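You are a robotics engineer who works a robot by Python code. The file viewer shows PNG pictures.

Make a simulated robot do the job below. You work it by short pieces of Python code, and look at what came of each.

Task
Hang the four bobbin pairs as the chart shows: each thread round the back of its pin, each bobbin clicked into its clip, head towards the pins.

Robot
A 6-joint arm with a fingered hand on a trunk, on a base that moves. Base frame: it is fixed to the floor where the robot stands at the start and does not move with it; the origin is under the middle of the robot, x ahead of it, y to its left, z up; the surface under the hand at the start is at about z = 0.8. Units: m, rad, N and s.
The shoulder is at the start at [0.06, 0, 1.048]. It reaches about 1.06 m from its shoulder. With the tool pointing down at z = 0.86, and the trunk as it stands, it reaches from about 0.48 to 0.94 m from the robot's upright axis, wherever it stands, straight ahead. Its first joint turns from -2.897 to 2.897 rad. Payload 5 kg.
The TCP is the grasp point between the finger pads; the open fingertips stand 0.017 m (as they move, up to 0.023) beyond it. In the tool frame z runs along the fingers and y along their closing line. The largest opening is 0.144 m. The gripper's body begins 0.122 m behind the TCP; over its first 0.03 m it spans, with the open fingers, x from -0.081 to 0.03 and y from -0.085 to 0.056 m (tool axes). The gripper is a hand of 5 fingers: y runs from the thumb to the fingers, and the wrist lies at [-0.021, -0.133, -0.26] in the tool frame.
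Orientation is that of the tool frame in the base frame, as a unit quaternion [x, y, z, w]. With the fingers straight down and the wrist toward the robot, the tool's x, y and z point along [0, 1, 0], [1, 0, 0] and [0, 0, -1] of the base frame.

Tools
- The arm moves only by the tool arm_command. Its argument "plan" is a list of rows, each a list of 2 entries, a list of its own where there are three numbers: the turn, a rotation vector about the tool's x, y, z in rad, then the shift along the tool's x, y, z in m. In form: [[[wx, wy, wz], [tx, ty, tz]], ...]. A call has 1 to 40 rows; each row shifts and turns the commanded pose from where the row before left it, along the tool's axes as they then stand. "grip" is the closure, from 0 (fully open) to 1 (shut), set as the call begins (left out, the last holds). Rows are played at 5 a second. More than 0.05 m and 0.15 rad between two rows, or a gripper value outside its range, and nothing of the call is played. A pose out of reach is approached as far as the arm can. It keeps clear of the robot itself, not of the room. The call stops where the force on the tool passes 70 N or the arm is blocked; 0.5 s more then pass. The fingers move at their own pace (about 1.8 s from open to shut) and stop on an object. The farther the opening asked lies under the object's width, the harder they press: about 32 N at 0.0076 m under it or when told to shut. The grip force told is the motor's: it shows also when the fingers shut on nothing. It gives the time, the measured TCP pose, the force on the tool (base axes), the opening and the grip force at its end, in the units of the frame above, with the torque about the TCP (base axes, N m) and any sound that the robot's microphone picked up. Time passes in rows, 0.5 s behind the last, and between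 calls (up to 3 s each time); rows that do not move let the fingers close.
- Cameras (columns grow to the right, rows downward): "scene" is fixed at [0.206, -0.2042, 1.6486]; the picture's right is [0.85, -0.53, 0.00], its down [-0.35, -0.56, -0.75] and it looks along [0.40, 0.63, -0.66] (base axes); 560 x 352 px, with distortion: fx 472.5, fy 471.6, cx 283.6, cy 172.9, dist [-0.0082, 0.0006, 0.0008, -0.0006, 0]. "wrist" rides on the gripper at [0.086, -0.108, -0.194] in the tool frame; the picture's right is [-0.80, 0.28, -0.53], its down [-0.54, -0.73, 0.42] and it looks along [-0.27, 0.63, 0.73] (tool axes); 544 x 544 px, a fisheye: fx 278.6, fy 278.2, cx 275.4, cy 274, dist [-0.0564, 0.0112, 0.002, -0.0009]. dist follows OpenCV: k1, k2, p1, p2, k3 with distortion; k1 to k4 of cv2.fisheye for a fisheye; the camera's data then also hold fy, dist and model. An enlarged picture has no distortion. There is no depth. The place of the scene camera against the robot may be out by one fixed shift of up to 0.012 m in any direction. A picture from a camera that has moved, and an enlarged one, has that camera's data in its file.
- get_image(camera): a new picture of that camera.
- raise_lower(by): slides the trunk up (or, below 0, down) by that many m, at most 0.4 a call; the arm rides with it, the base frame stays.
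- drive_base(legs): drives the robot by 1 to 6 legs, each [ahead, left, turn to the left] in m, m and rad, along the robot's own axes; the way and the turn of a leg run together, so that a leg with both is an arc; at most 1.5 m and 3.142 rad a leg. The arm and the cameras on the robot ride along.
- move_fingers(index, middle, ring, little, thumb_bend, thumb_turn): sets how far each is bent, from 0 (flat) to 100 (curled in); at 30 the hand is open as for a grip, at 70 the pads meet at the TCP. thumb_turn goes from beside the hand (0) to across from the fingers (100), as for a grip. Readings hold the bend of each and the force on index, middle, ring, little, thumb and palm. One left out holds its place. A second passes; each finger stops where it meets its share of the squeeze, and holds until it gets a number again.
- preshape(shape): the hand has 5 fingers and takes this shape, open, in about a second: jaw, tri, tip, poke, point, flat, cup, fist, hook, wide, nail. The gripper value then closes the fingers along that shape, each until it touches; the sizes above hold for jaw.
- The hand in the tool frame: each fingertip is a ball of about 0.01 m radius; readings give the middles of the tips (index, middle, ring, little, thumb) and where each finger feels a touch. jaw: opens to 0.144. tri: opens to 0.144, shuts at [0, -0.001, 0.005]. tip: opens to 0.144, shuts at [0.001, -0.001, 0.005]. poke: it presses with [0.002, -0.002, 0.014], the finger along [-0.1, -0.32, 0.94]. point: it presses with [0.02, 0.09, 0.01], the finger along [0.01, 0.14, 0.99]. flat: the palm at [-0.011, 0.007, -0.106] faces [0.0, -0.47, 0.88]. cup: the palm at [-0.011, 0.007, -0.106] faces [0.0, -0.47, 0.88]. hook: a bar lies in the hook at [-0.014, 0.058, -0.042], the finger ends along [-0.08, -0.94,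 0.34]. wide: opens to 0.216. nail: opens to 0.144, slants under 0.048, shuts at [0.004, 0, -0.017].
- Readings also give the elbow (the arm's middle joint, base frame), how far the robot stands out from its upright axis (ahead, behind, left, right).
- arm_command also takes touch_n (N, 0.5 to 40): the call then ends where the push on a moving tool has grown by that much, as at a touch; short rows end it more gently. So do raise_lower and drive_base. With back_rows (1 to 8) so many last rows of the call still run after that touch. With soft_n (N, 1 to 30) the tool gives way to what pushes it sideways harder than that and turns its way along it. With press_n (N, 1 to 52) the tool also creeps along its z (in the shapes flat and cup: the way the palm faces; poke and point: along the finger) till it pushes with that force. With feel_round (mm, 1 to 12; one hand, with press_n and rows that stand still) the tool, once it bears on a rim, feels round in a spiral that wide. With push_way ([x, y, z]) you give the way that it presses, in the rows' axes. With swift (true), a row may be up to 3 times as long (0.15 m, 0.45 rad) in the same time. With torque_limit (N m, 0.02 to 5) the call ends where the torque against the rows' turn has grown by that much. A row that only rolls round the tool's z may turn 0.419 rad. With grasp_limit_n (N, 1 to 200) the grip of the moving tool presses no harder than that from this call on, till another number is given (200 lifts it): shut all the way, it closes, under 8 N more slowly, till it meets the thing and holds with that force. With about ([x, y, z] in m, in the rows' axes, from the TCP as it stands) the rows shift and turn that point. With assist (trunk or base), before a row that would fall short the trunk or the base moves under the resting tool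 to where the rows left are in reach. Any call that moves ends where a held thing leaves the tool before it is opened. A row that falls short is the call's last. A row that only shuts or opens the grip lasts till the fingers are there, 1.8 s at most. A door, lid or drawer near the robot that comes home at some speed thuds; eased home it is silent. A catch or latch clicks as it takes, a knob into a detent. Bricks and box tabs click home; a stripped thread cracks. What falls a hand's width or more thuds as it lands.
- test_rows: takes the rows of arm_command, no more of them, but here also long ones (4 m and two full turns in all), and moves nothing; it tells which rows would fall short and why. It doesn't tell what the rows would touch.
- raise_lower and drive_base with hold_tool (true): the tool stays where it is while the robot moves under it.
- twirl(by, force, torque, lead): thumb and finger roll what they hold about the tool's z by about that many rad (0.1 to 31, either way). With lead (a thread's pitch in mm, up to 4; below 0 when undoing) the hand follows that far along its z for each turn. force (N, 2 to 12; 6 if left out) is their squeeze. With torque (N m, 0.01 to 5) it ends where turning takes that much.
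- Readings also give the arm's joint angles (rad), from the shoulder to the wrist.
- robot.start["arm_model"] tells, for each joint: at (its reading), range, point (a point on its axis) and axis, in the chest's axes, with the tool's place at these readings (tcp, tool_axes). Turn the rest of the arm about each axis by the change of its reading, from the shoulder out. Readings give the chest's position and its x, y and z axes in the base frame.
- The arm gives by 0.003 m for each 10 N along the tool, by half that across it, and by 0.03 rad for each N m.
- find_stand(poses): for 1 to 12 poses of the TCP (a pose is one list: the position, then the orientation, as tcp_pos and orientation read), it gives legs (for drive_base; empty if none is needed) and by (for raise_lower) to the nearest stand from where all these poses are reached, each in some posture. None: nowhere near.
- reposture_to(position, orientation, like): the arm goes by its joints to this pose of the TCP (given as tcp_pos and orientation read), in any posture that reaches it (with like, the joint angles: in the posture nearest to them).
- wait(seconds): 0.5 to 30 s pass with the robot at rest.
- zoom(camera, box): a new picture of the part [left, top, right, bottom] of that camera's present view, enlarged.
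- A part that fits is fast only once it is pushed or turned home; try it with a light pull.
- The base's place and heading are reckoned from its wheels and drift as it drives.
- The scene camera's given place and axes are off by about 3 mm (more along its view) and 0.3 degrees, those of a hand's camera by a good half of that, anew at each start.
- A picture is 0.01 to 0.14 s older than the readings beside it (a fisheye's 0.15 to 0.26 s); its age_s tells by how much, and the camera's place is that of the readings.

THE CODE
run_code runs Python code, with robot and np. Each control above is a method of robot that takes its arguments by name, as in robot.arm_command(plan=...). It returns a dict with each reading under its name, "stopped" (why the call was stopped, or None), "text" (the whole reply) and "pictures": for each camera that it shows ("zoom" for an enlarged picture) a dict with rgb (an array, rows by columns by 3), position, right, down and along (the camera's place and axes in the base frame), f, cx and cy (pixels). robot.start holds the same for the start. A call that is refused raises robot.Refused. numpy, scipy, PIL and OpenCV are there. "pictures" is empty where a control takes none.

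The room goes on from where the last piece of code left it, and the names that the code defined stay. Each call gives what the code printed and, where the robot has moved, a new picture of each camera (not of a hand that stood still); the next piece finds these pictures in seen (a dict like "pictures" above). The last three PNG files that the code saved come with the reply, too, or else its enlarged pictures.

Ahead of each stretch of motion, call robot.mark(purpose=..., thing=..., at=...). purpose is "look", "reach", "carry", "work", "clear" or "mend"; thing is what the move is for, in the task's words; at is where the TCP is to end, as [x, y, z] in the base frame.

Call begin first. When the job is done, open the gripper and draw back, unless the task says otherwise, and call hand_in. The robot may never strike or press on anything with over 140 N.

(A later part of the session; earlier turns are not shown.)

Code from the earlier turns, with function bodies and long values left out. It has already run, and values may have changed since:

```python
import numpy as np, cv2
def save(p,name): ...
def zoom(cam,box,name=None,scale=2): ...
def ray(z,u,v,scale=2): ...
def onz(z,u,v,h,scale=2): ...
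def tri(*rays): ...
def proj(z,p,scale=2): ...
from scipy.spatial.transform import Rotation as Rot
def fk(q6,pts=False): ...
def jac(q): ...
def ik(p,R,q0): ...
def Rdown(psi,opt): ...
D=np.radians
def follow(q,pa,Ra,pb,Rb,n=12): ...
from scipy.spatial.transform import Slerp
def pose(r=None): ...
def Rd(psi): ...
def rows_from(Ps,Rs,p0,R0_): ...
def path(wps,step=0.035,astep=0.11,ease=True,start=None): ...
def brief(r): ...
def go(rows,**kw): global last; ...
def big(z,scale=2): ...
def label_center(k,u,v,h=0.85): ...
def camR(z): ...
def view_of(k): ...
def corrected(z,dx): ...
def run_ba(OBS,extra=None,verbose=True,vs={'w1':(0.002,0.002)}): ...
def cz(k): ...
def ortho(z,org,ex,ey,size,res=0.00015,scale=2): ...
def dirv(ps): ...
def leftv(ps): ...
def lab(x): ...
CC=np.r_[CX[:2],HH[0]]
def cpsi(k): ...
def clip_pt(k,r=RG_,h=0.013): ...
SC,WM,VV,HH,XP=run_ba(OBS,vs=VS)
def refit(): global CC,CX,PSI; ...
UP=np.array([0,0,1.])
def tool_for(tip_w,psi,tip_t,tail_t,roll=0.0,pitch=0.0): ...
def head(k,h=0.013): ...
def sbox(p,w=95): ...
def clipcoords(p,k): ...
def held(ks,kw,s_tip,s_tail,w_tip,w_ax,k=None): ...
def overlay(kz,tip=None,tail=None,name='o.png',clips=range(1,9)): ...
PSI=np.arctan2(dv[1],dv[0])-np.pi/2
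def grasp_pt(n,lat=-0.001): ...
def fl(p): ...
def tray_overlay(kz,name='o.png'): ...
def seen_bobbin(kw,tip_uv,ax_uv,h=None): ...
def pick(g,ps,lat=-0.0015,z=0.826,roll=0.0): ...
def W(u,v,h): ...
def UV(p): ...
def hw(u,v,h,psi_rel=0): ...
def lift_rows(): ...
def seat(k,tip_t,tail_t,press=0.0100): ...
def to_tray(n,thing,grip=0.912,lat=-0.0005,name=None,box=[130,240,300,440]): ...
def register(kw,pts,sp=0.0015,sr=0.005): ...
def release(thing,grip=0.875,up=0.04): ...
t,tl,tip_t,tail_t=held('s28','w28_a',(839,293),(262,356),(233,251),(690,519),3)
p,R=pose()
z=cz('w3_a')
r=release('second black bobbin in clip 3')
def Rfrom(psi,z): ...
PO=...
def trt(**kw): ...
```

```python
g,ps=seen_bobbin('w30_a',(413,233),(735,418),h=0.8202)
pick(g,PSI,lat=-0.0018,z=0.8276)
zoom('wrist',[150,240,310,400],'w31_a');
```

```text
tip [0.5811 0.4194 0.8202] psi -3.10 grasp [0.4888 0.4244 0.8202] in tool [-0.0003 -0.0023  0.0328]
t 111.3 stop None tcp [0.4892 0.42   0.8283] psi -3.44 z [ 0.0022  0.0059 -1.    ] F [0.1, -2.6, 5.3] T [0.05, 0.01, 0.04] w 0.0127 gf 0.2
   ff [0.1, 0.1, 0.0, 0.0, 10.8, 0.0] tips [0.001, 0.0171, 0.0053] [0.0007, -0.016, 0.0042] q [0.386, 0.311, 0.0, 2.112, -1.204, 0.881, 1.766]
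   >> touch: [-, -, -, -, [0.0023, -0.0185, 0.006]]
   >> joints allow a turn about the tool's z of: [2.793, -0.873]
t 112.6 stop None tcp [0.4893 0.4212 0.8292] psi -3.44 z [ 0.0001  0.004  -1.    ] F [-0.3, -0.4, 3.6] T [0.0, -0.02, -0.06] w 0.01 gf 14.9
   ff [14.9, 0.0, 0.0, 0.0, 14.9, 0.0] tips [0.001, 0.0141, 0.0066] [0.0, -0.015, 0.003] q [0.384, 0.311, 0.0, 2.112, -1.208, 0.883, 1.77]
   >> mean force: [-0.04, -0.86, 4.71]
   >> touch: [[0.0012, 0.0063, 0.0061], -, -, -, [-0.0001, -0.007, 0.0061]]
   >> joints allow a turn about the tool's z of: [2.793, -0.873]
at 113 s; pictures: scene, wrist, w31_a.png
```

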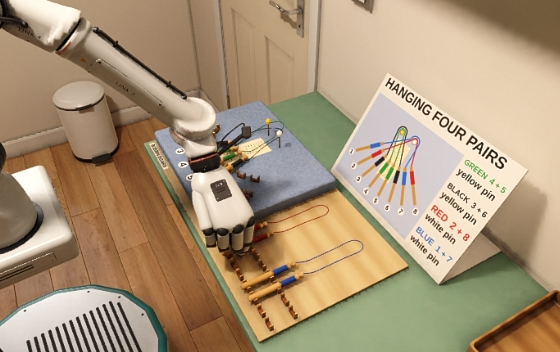

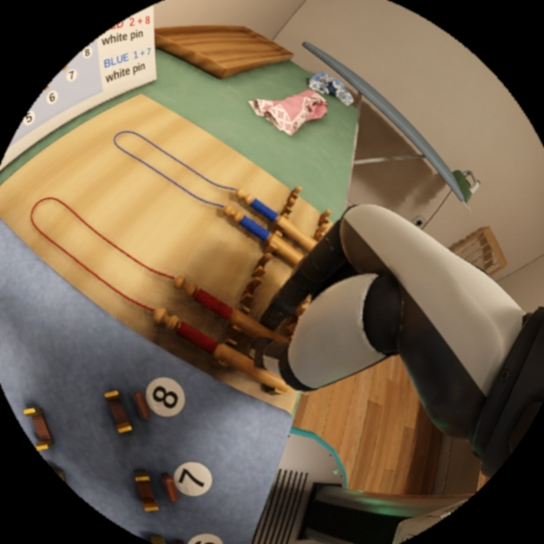

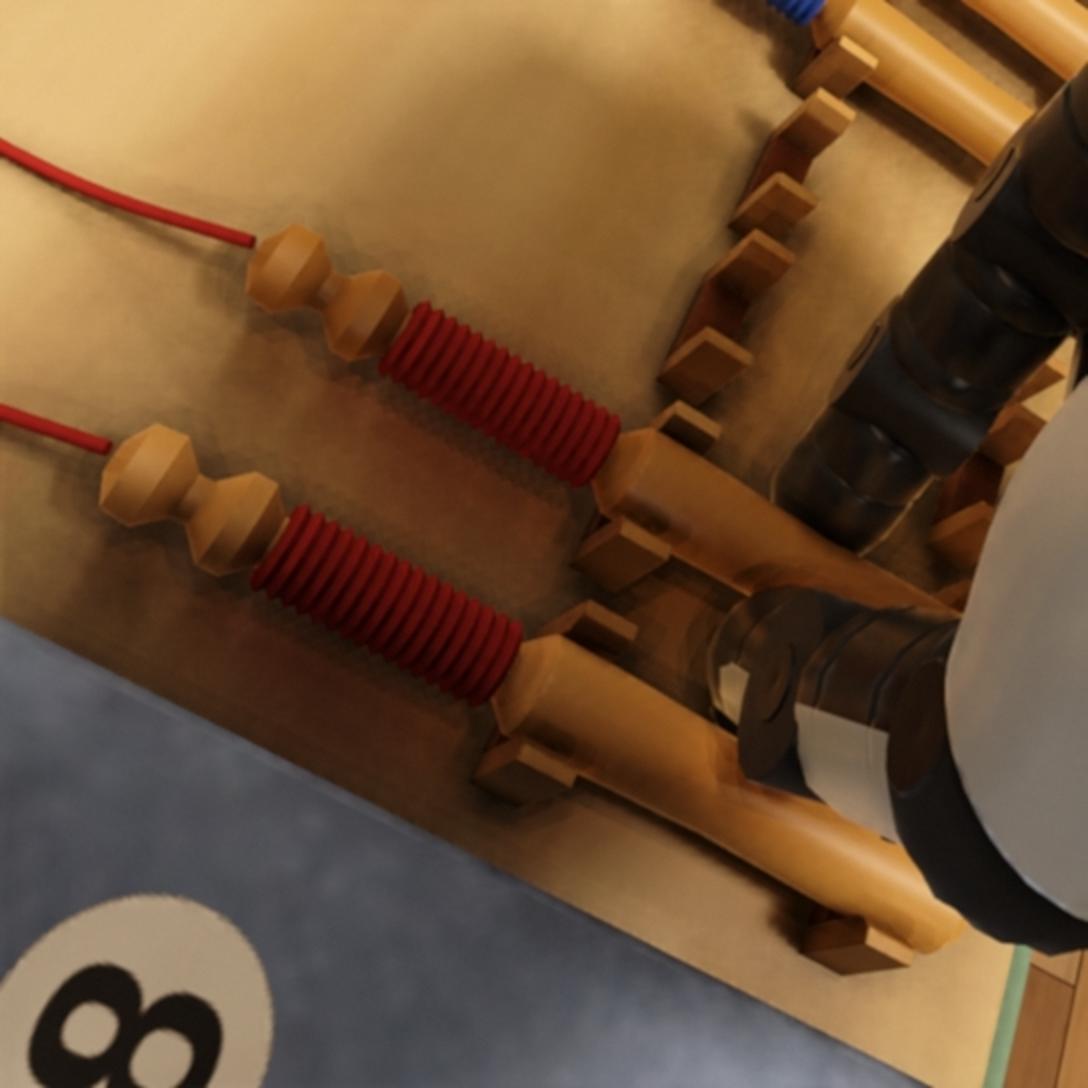

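```python
NT=np.array([0.0915,-0.0012,0.009]); NL=np.array([-0.0395,-0.0005,0.009])
robot.mark(purpose='carry',thing='red bobbin to clip 8',at=fl(tool_for(head(8),cpsi(8),NT,NL)[0]))
r1,st=lift_rows()
A=[hw(-0.125,-0.265,0.09,3),hw(-0.06,-0.2,0.175,18),hw(-0.035,-0.12,0.13,34),hw(-0.06,-0.078,0.065,44),tool_for(head(8,0.036),cpsi(8),NT,NL)]
rows=r1+path(A,step=0.028,astep=0.09,start=st); print(len(rows)); tr=robot.test_rows(plan=rows)['text']; print(tr)
if tr.startswith('every row'):
    go(rows)
    zoom('scene',sbox(CC-0.165*dirv(cpsi(8))+0.025*UP),'s32')
    zoom('wrist',[150,240,310,400],'w32_a')
    zoom('scene',[200,130,380,290],'s32b');
```

```text
20
every row is in reach
fingertips at the last pose, as now bent (base frame): [[0.61, 0.54, 0.883], [0.588, 0.546, 0.967], [0.567, 0.534, 0.978], [0.556, 0.523, 0.986], [0.59, 0.561, 0.886]]
t 117.1 stop None tcp [0.6002 0.5503 0.888 ] psi 41.94 z [-0.0033  0.003  -1.    ] F [0.4, -0.3, -0.4] T [-0.01, 0.03, 0.0] w 0.0101 gf 14.9
   ff [13.4, 0.0, 0.0, 0.1, 13.1, 0.0] tips [0.001, 0.0141, 0.0066] [0.0, -0.015, 0.003] q [0.199, 0.188, 0.0, 2.093, -1.03, 0.565, 1.227]
   >> touch: [[0.0005, 0.0067, 0.006], -, -, -, [-0.0001, -0.0071, 0.0059]]
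   >> joints allow a turn about the tool's z of: [3.316, -0.175]
at 117 s; pictures: scene, wrist, s32.png, w32_a.png, s32b.png
```

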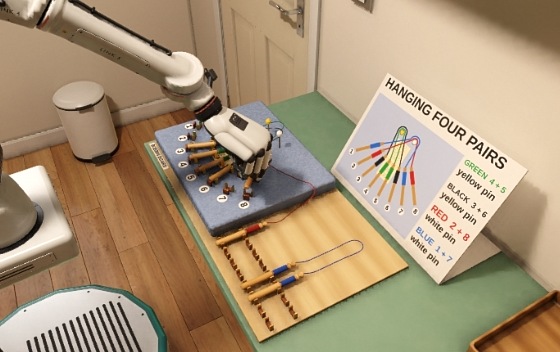

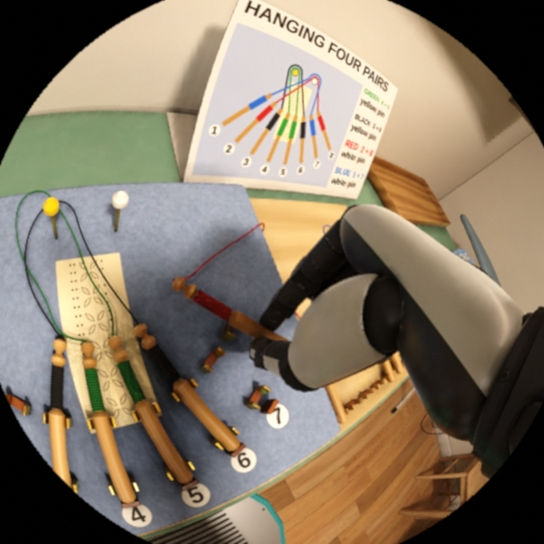

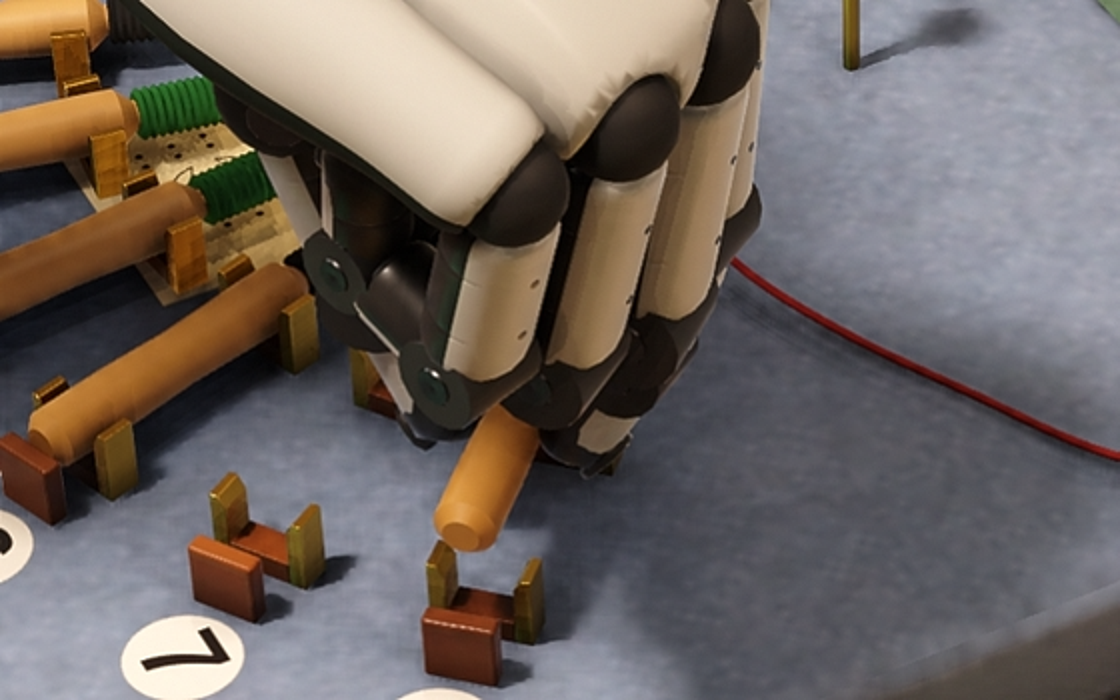

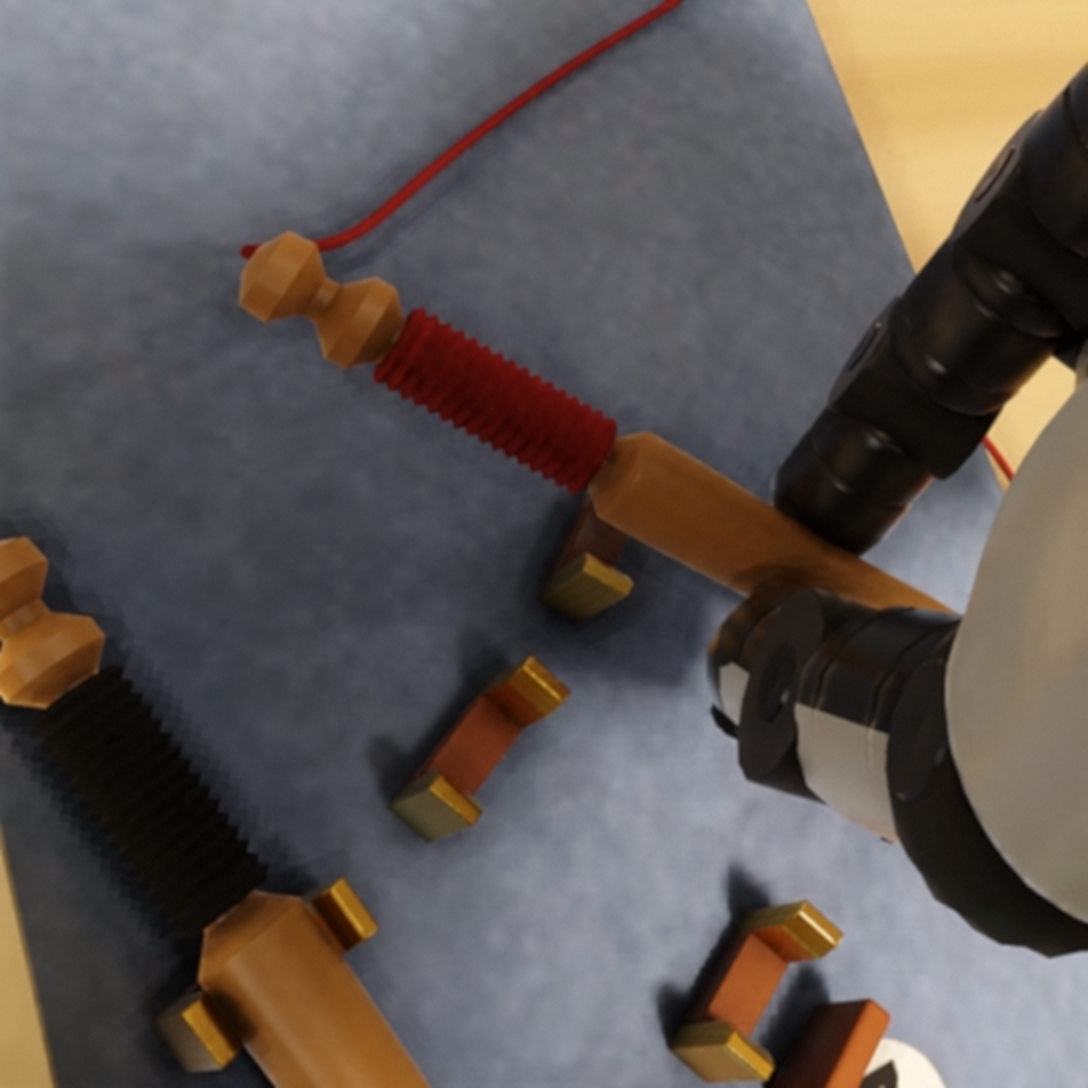

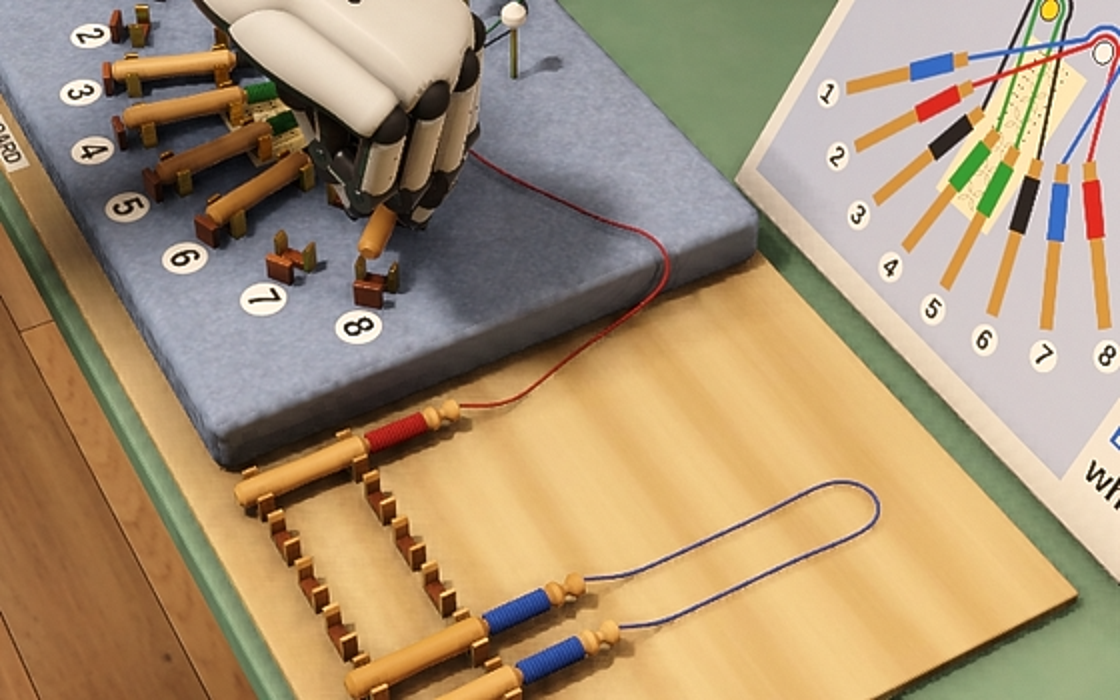

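```python
def held2(ks,kw,s_tail,s_ax,w_tip,w_ax,k):
    zs,zw=cz(ks),cz(kw)
    ow,d1=ray(zw,*w_tip); _,d2=ray(zw,*w_ax); n=np.cross(d1,d2); n/=np.linalg.norm(n)
    os_,e1=ray(zs,*s_tail); _,e2=ray(zs,*s_ax); m=np.cross(e1,e2); m/=np.linalg.norm(m)
    tl=os_+e1*((ow-os_)@n)/(e1@n); t=ow+d1*((os_-ow)@m)/(d1@m)
    t2=ow+d1*(tl[2]-ow[2])/d1[2]
    print('planes: tip',clipcoords(t,k),'level: tip',clipcoords(t2,k),'tail',clipcoords(tl,k),'len %.4f %.4f'%(np.linalg.norm(t-tl),np.linalg.norm(t2-tl)))
    t=0.3*t+0.7*t2; p,R=pose(); print('tool',R.T@(t-p),R.T@(tl-p))
    return t,tl,R.T@(t-p),R.T@(tl-p)
t,tl,tip_t,tail_t=held2('s32','w32_a',(461,537),(503,442),(246,251),(700,517),8)
overlay('w32_a',t,tl,'o1.png'); overlay('s32',t,tl,'o2.png')
```

```text
planes: tip [0.1022 0.0031 0.0367] level: tip [0.1021 0.0014 0.0334] tail [0.2331 0.0005 0.0334] len 0.1310 0.1310
tool [ 0.0905 -0.0024  0.007 ] [-0.0404 -0.0005  0.0081]
at 117 s; pictures: o1.png, o2.png
```

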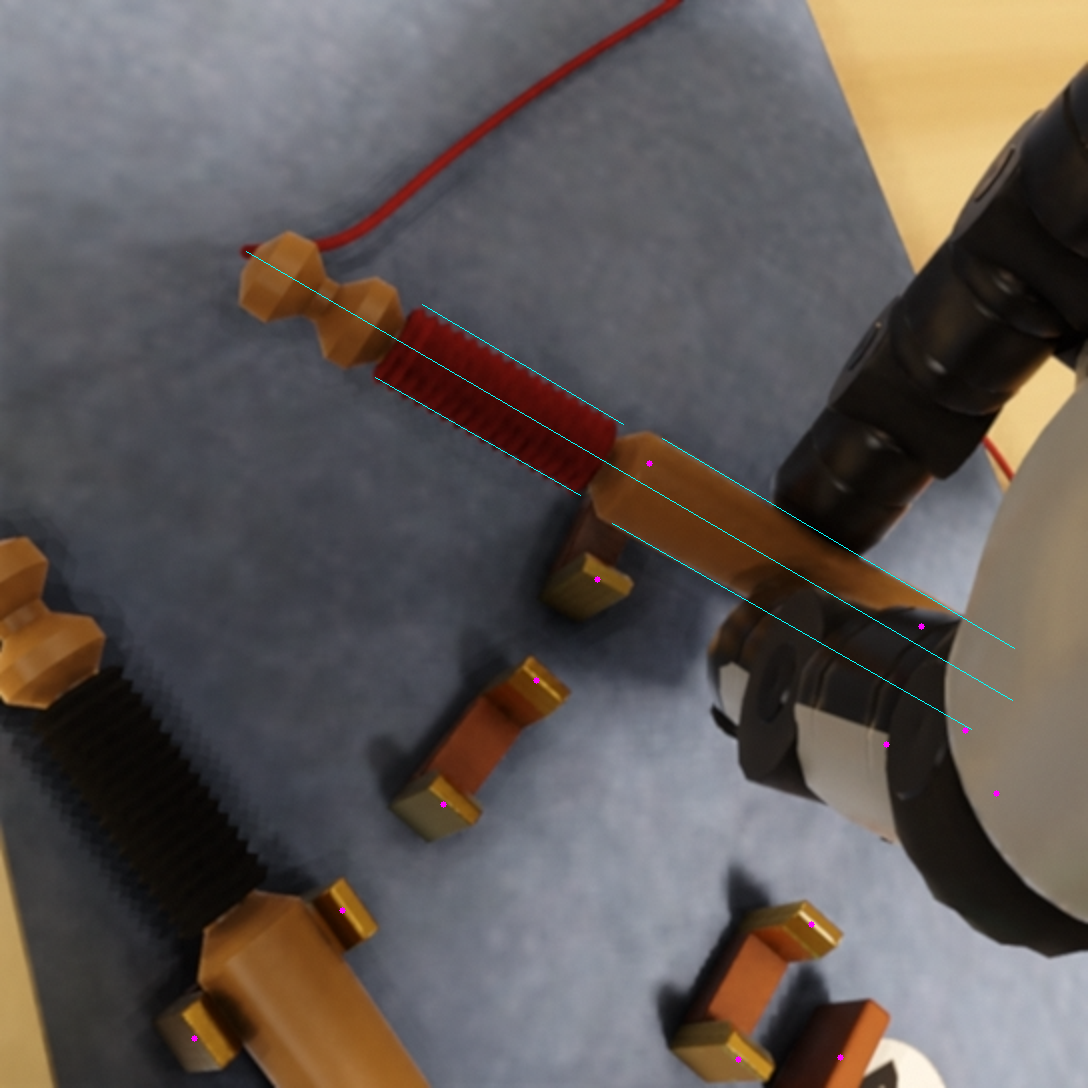

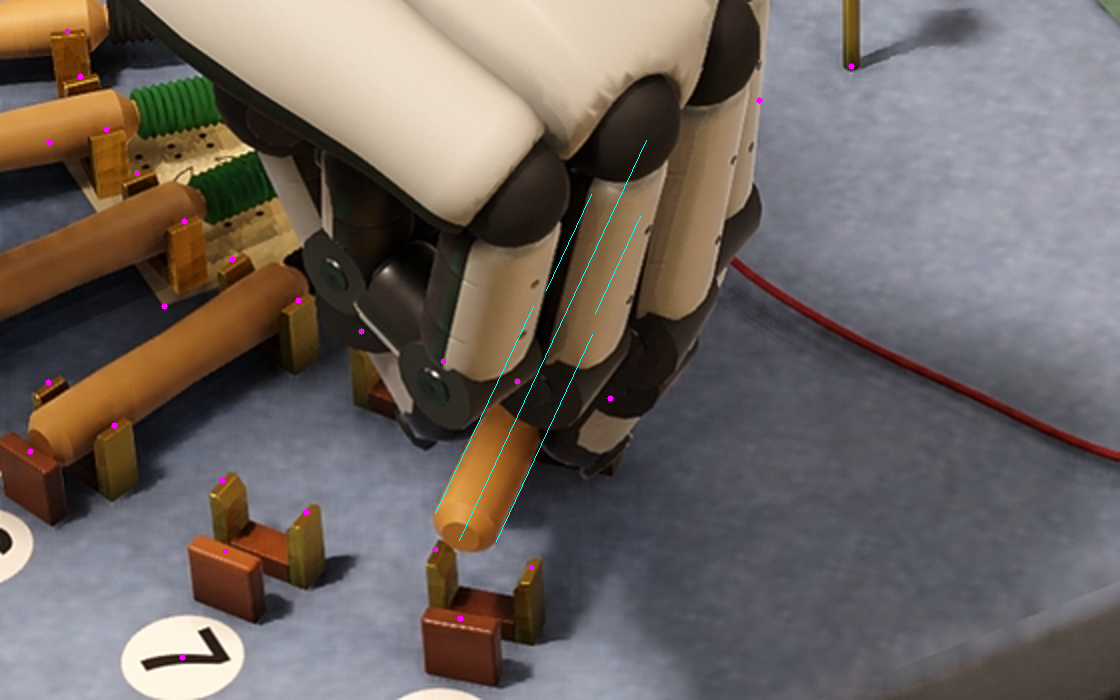

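```python
tip_t=np.array([0.0905,-0.0019,0.008])
robot.mark(purpose='work',thing='red bobbin into clip 8',at=fl(tool_for(head(8),cpsi(8),tip_t,tail_t)[0]))
r=seat(8,tip_t,tail_t)
zoom('scene',sbox(CC-0.165*dirv(cpsi(8))+0.02*UP),'s33')
zoom('wrist',[150,240,310,400],'w33_a');
```

```text
t 119.3 stop None tcp [0.6007 0.5502 0.8674] psi 41.84 z [ 0.0052 -0.0023 -1.    ] F [-0.8, 0.1, 5.8] T [0.01, 0.0, 0.0] w 0.0102 gf 14.3
   ff [14.4, 0.0, 0.0, 0.0, 16.0, 0.0] tips [0.0016, 0.0128, 0.0058] [0.0, -0.015, 0.003] q [0.199, 0.225, 0.0, 2.11, -1.124, 0.524, 1.354]
   >> touch: [[0.0014, 0.0071, 0.0059], -, -, -, [0.0004, -0.0073, 0.0051]]
   >> joints allow a turn about the tool's z of: [3.316, -0.349]
at 119 s; pictures: scene, wrist, s33.png, w33_a.png
```

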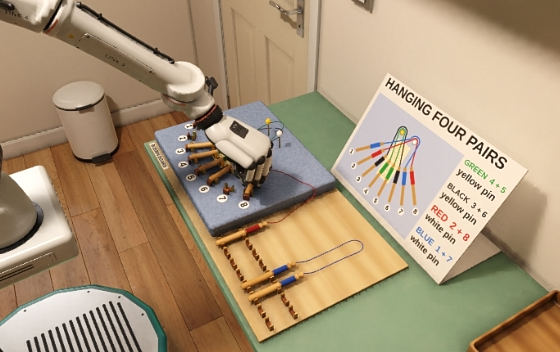

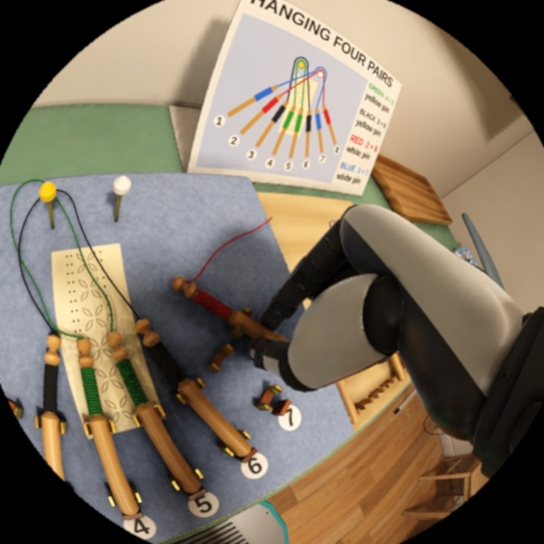

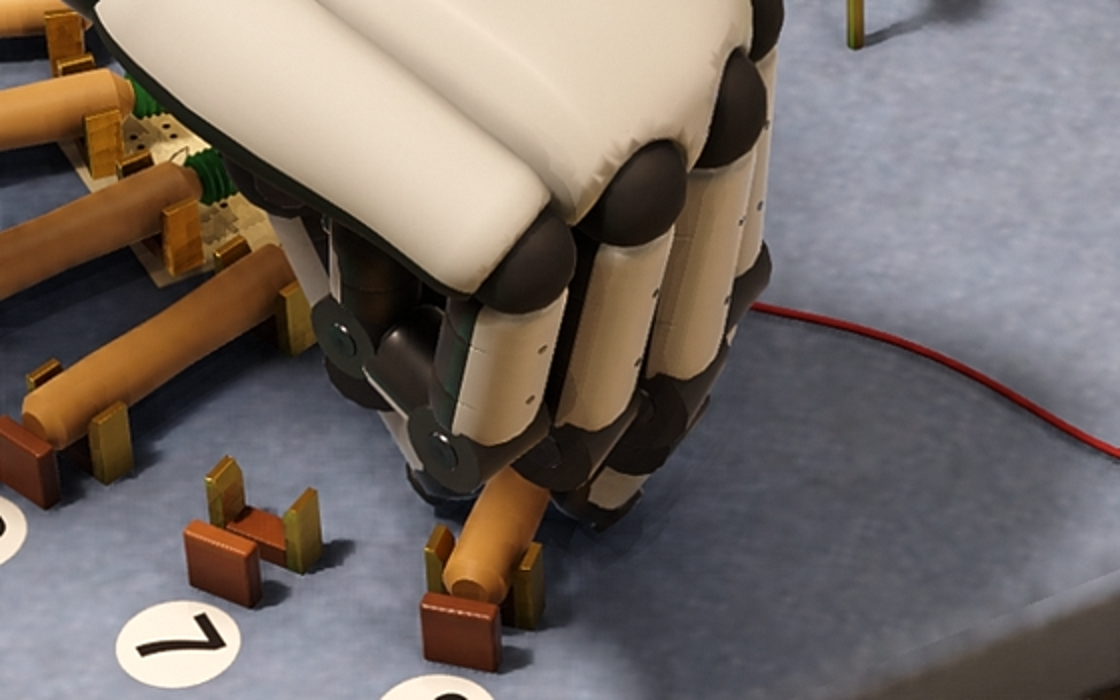

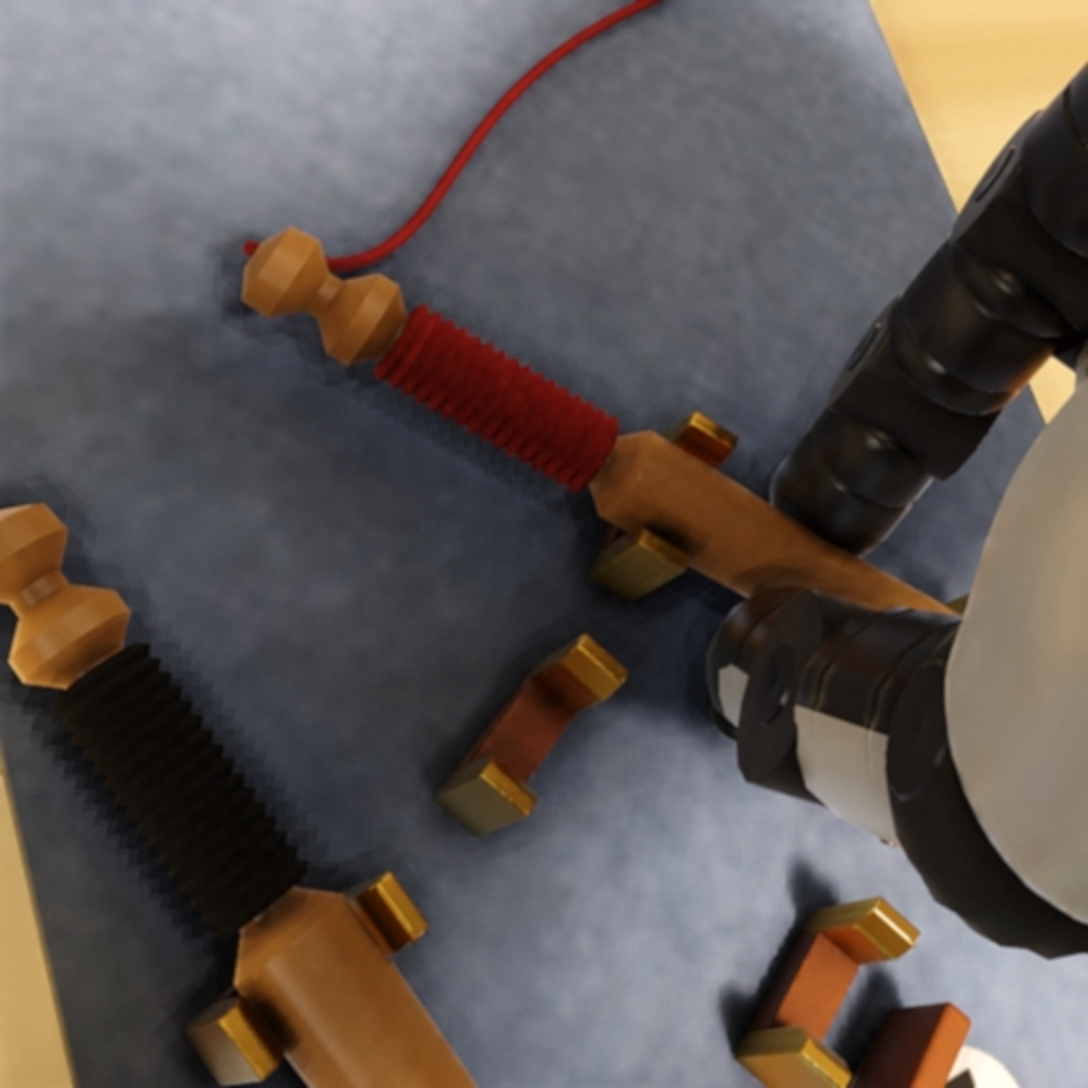

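```python
t,tl,tip_t,tail_t=held2('s33','w33_a',(469,591),(510,497),(249,248),(700,516),8)
overlay('w33_a',t,tl,'o1.png')
```

```text
planes: tip [0.1015 0.0019 0.0181] level: tip [ 0.1014 -0.0004  0.0138] tail [ 0.2325 -0.0002  0.0138] len 0.1311 0.1311
tool [ 0.0909 -0.0014  0.006 ] [-0.0402 -0.0002  0.007 ]
at 119 s; pictures: o1.png
```

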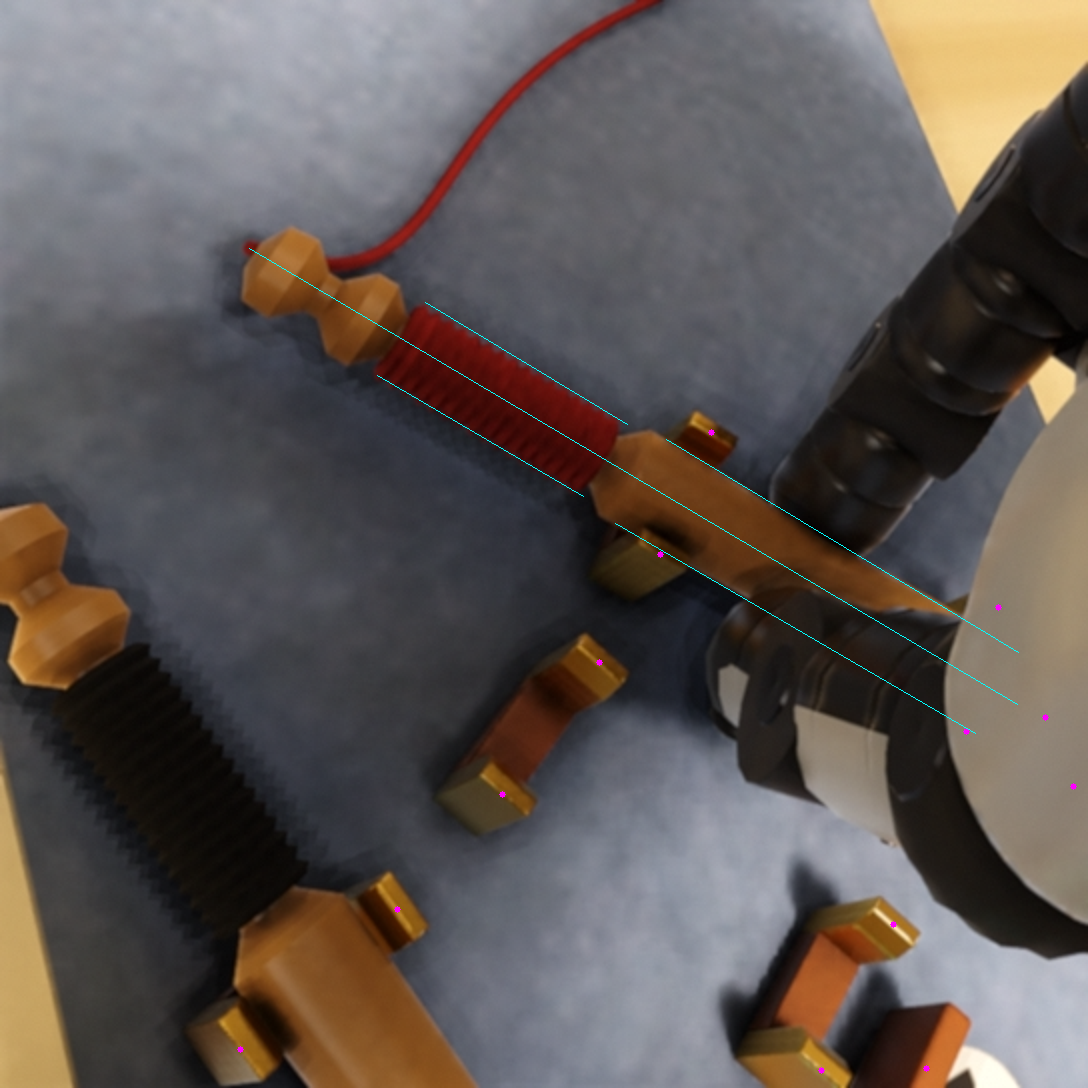

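```python
r=go([[[0,0,0],[-0.0012,0,0.0008]],[[0,0,0],[0,0,0.0014]]],touch_n=9)
```

```text
t 119.9 stop None tcp [0.6008 0.5501 0.8671] psi 41.84 z [ 0.0077 -0.0035 -1.    ] F [-0.5, 0.4, 8.7] T [0.06, 0.02, 0.02] w 0.0106 gf 15.0
   ff [14.8, 0.1, 0.1, 0.1, 17.2, 0.0] tips [0.0016, 0.0128, 0.0058] [0.0, -0.015, 0.003] q [0.199, 0.227, 0.0, 2.11, -1.129, 0.522, 1.361]
   >> touch: [[0.0006, 0.0067, 0.0057], -, -, -, [0.0001, -0.0067, 0.0046]]
   >> joints allow a turn about the tool's z of: [3.316, -0.349]
at 120 s; pictures: scene, wrist
```

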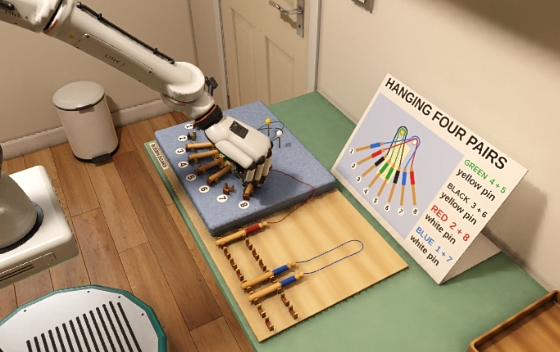

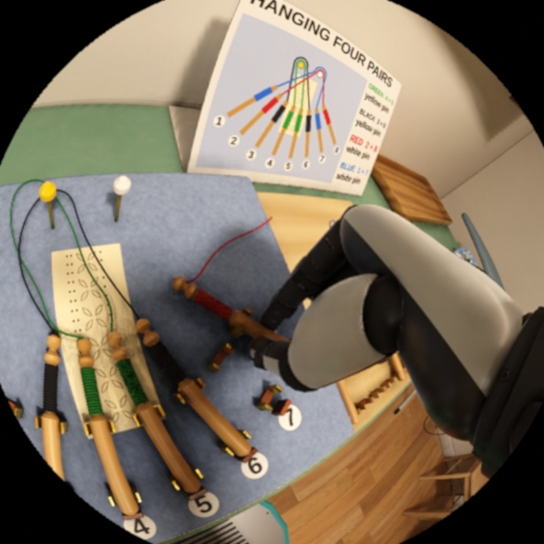

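```python
p,R=pose()
robot.mark(purpose='mend',thing='red bobbin in clip 8',at=fl(p))
back=-0.001*dirv(cpsi(8))
Ps=[p+0.005*UP,p+0.009*UP+back,p+0.009*UP+back]+[p+back+h*UP for h in (0.006,0.003,0.001,0.0)]
r=go(rows_from(Ps,[R]*len(Ps),p,R),touch_n=25)
zoom('scene',sbox(CC-0.165*dirv(cpsi(8))+0.02*UP),'s33')
zoom('wrist',[150,240,310,400],'w33_a');
```

```text
t 121.6 stop None tcp [0.5999 0.5464 0.8679] psi 41.84 z [ 0.0077 -0.0035 -1.    ] F [-1.8, 0.5, 10.2] T [0.03, -0.01, -0.01] w 0.0107 gf 15.1
   ff [15.3, 0.1, 0.0, 0.0, 16.8, 0.0] tips [0.0016, 0.0128, 0.0058] [0.0, -0.015, 0.003] q [0.202, 0.223, 0.0, 2.114, -1.131, 0.518, 1.361]
   >> touch: [[0.0018, 0.0072, 0.0058], -, -, -, [0.0004, -0.0073, 0.0048]]
   >> joints allow a turn about the tool's z of: [3.316, -0.349]
   >> heard: snap
at 122 s; pictures: scene, wrist, s33.png, w33_a.png
```

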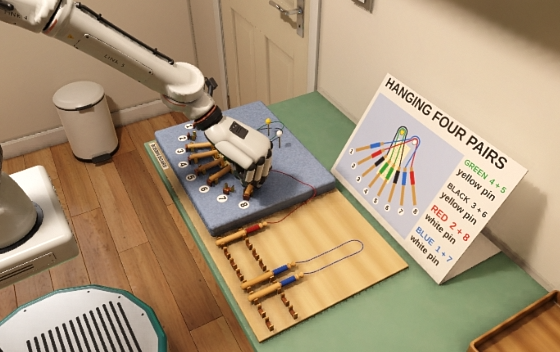

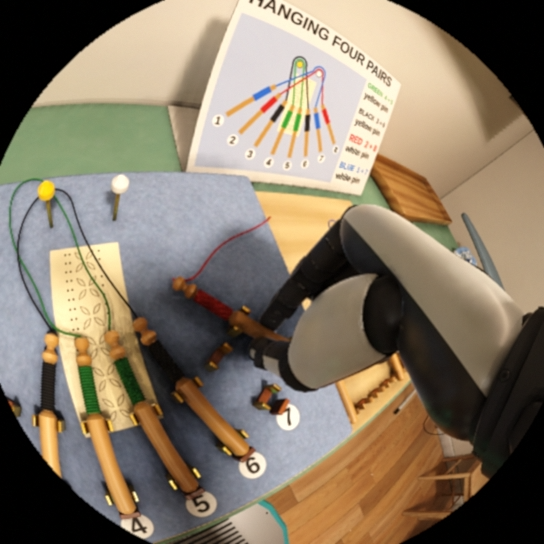

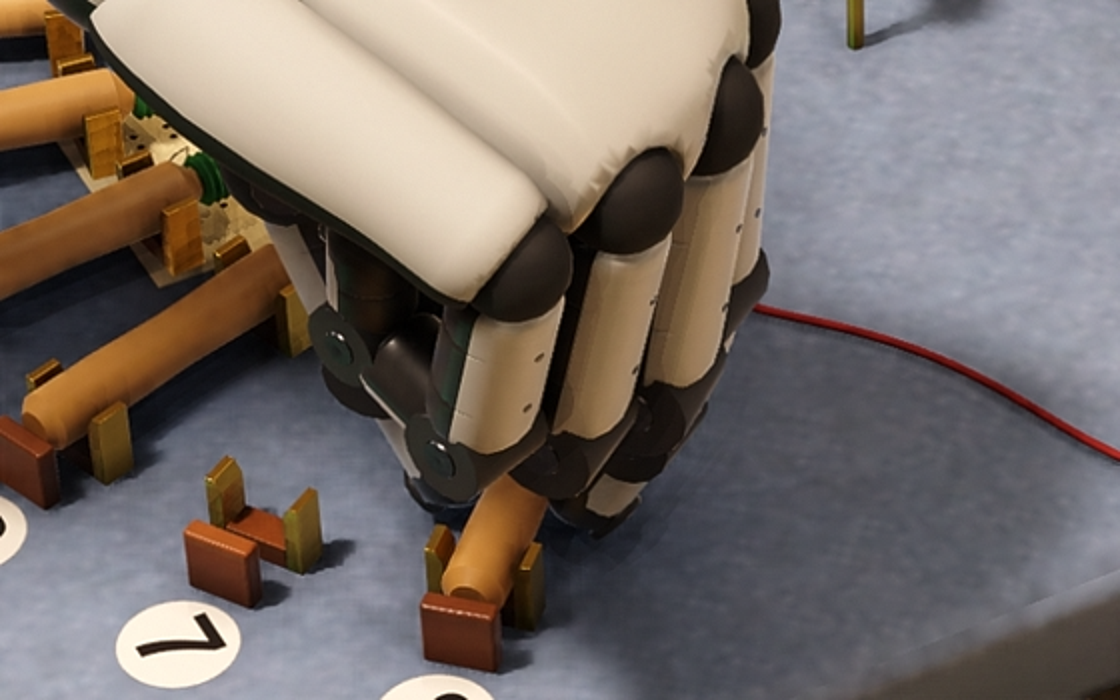

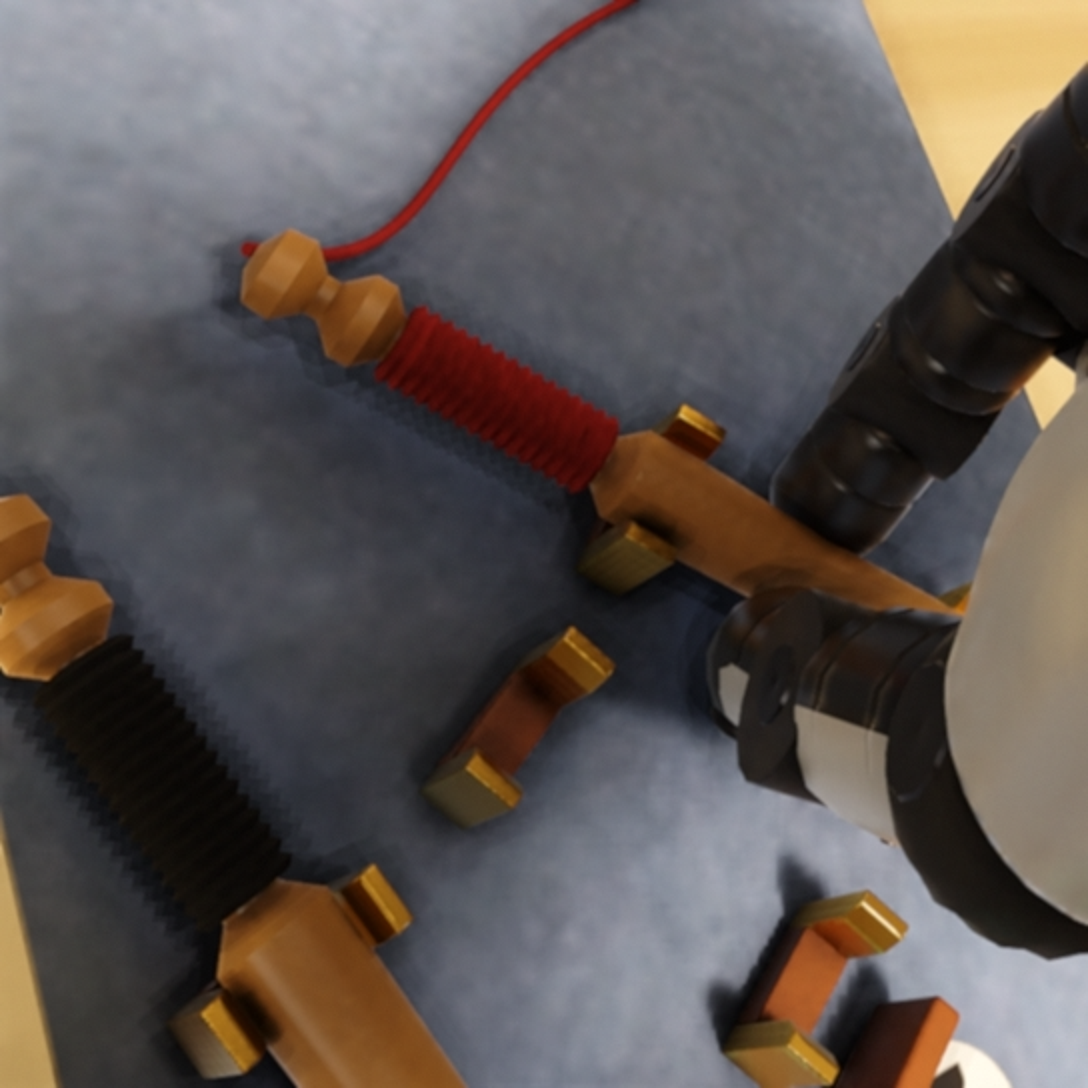

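```python
RT=0.1031
r=release('red bobbin in clip 8',up=0.045)
ROLL=D(22); Rr=Rd(PSI)@Rot.from_rotvec([ROLL,0,0]).as_matrix()
g=grasp_pt('red1',0.001); INH=np.array([0,-0.0018,0.0115])
pG=g-Rr@INH; pHov=pG-0.034*Rr[:,2]; print(pG,pHov)
if 'pop' not in r['text']:
    robot.mark(purpose='reach',thing='left red bobbin',at=fl(pG))
    p,R=pose(); Rm=Slerp([0,1],Rot.from_matrix(np.array([R,Rr])))(0.55).as_matrix()
    rows=path([([0.54,0.48,0.925],Rm),(pG-0.075*Rr[:,2],Rr),(pHov,Rr)],step=0.03,astep=0.1)
    tr=robot.test_rows(plan=rows)['text']; print(len(rows),tr)
    if tr.startswith('every row'):
        go(rows,grip=0.905)
        zoom('wrist',[130,240,300,440],'w34_a'); tray_overlay('w34_a','w34_a.png')
        zoom('scene',[195,200,290,260],'s34')
```

```text
t 123.3 stop None tcp [0.5999 0.5495 0.9074] psi 41.94 z [ 0.0044 -0.0004 -1.    ] F [0.1, -0.3, 0.8] T [0.01, -0.02, -0.01] w 0.0187 gf 0.0
   ff [0.0, 0.1, 0.0, 0.1, 0.0, 0.0] tips [0.0008, 0.019, 0.0065] [0.0003, -0.0196, 0.0045] q [0.199, 0.15, 0.0, 2.086, -0.991, 0.593, 1.162]
   >> joints allow a turn about the tool's z of: [3.316, -0.175]
[0.4898 0.4486 0.8301] [0.4891 0.4358 0.8616]
13 every row is in reach
fingertips at the last pose, as now bent (base frame): [[0.487, 0.42, 0.851], [0.473, 0.414, 0.932], [0.45, 0.416, 0.943], [0.433, 0.415, 0.953], [0.488, 0.455, 0.867]]
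t 126.4 stop None tcp [0.4884 0.4366 0.8626] psi -3.82 z [ 0.0222  0.3668 -0.93  ] F [0.1, 0.4, -0.4] T [0.0, 0.02, -0.03] w 0.0138 gf 0.0
   ff [0.1, 0.1, 0.0, 0.1, 0.0, 0.1] tips [0.0018, 0.0169, 0.0043] [0.001, -0.0179, 0.0052] q [0.562, 0.271, 0.0, 1.969, -0.585, 0.937, 1.056]
   >> joints allow a turn about the tool's z of: [3.142, -0.524]
at 126 s; pictures: scene, wrist, w34_a.png, s34.png
```

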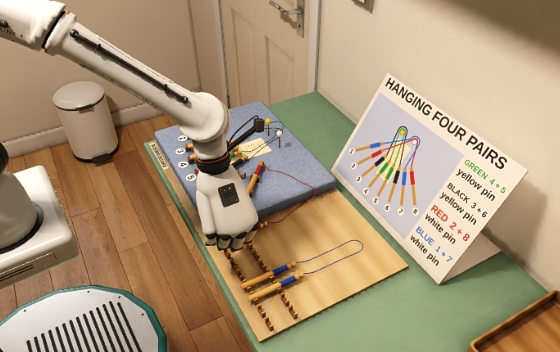

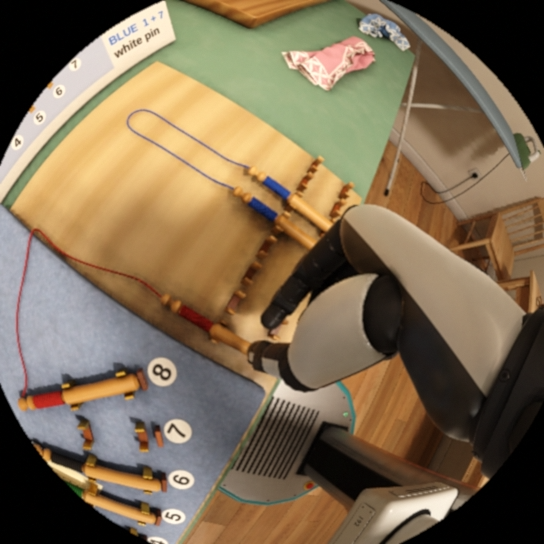

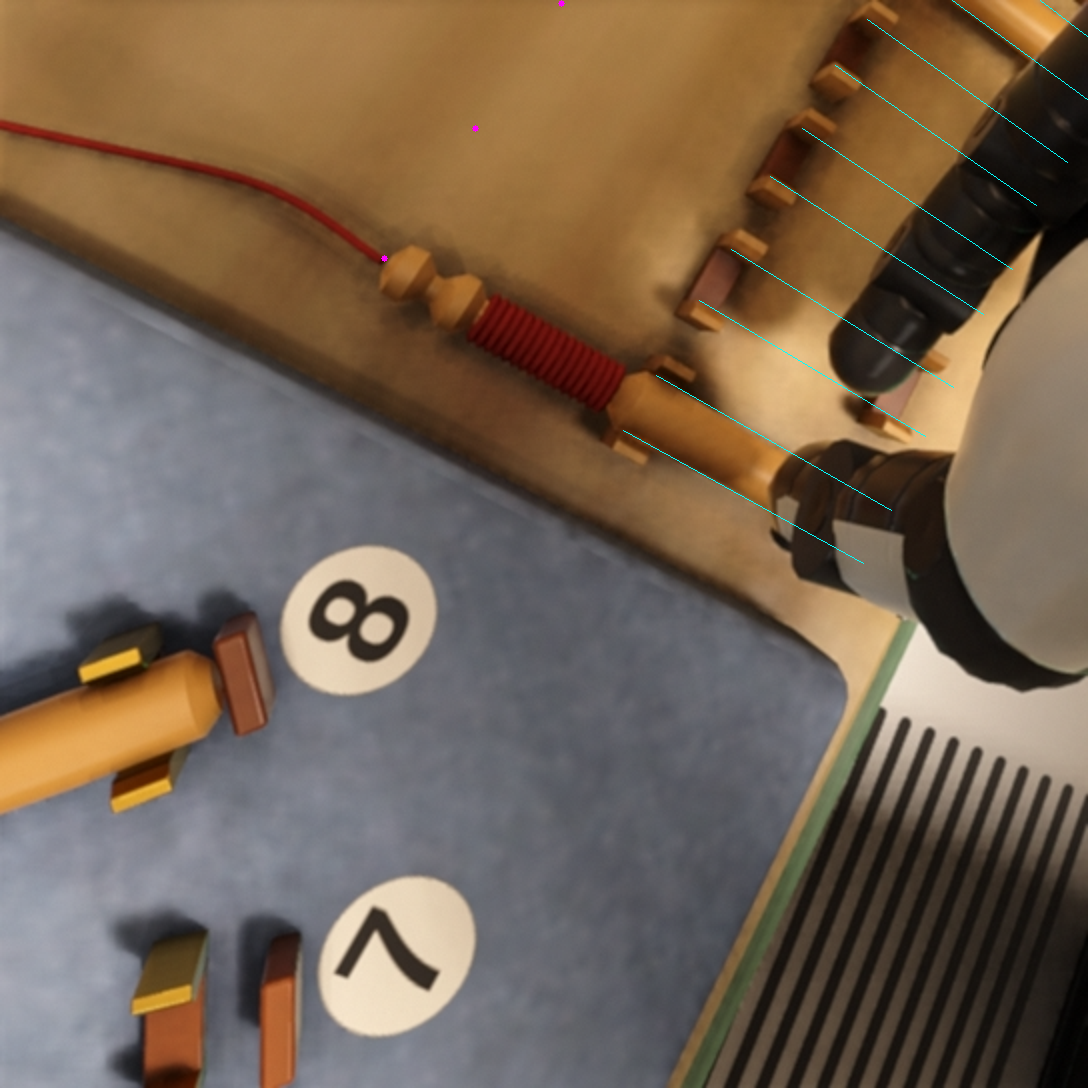

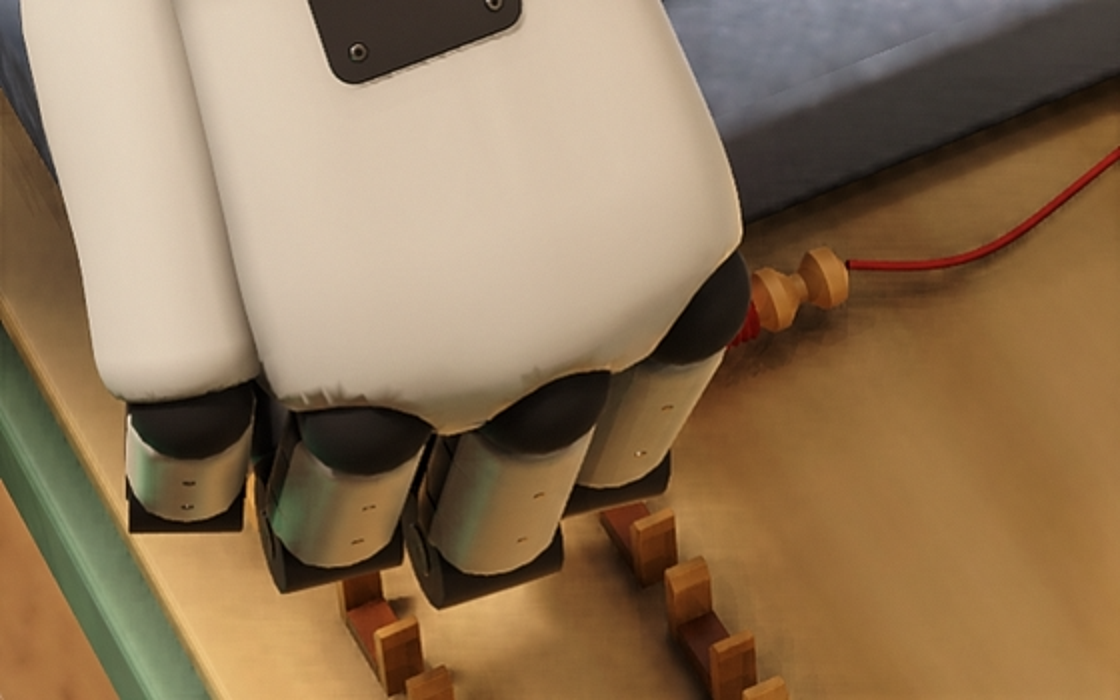

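```python
g,ps=seen_bobbin('w34_a',(383,260),(700,437),h=0.8202)
pG=g-Rr@np.array([0,-0.0015,0.0115]); print(pG)
go(path([(pG-0.018*Rr[:,2],Rr),(pG,Rr)],step=0.005),touch_n=5)
zoom('wrist',[190,270,320,400],'w35_a');
```

```text
tip [0.5825 0.4486 0.8202] psi -3.12 grasp [0.4901 0.4536 0.8202] in tool [ 0.0007 -0.0003  0.0457]
[0.4898 0.4479 0.8303]
t 128.4 stop None tcp [0.4875 0.447  0.8319] psi -3.26 z [ 0.0205  0.3746 -0.927 ] F [-0.7, -0.4, 4.3] T [-0.09, 0.02, -0.02] w 0.0138 gf 0.1
   ff [3.1, 0.1, 0.0, 0.0, 1.6, 0.0] tips [0.0012, 0.016, 0.0056] [-0.0005, -0.0188, 0.0048] q [0.548, 0.311, 0.0, 2.004, -0.574, 0.855, 1.114]
   >> touch: [[0.0044, 0.0179, 0.0178], -, -, -, [0.0003, -0.0101, 0.009]]
   >> joints allow a turn about the tool's z of: [3.142, -0.524]
at 128 s; pictures: scene, wrist, w35_a.png
```

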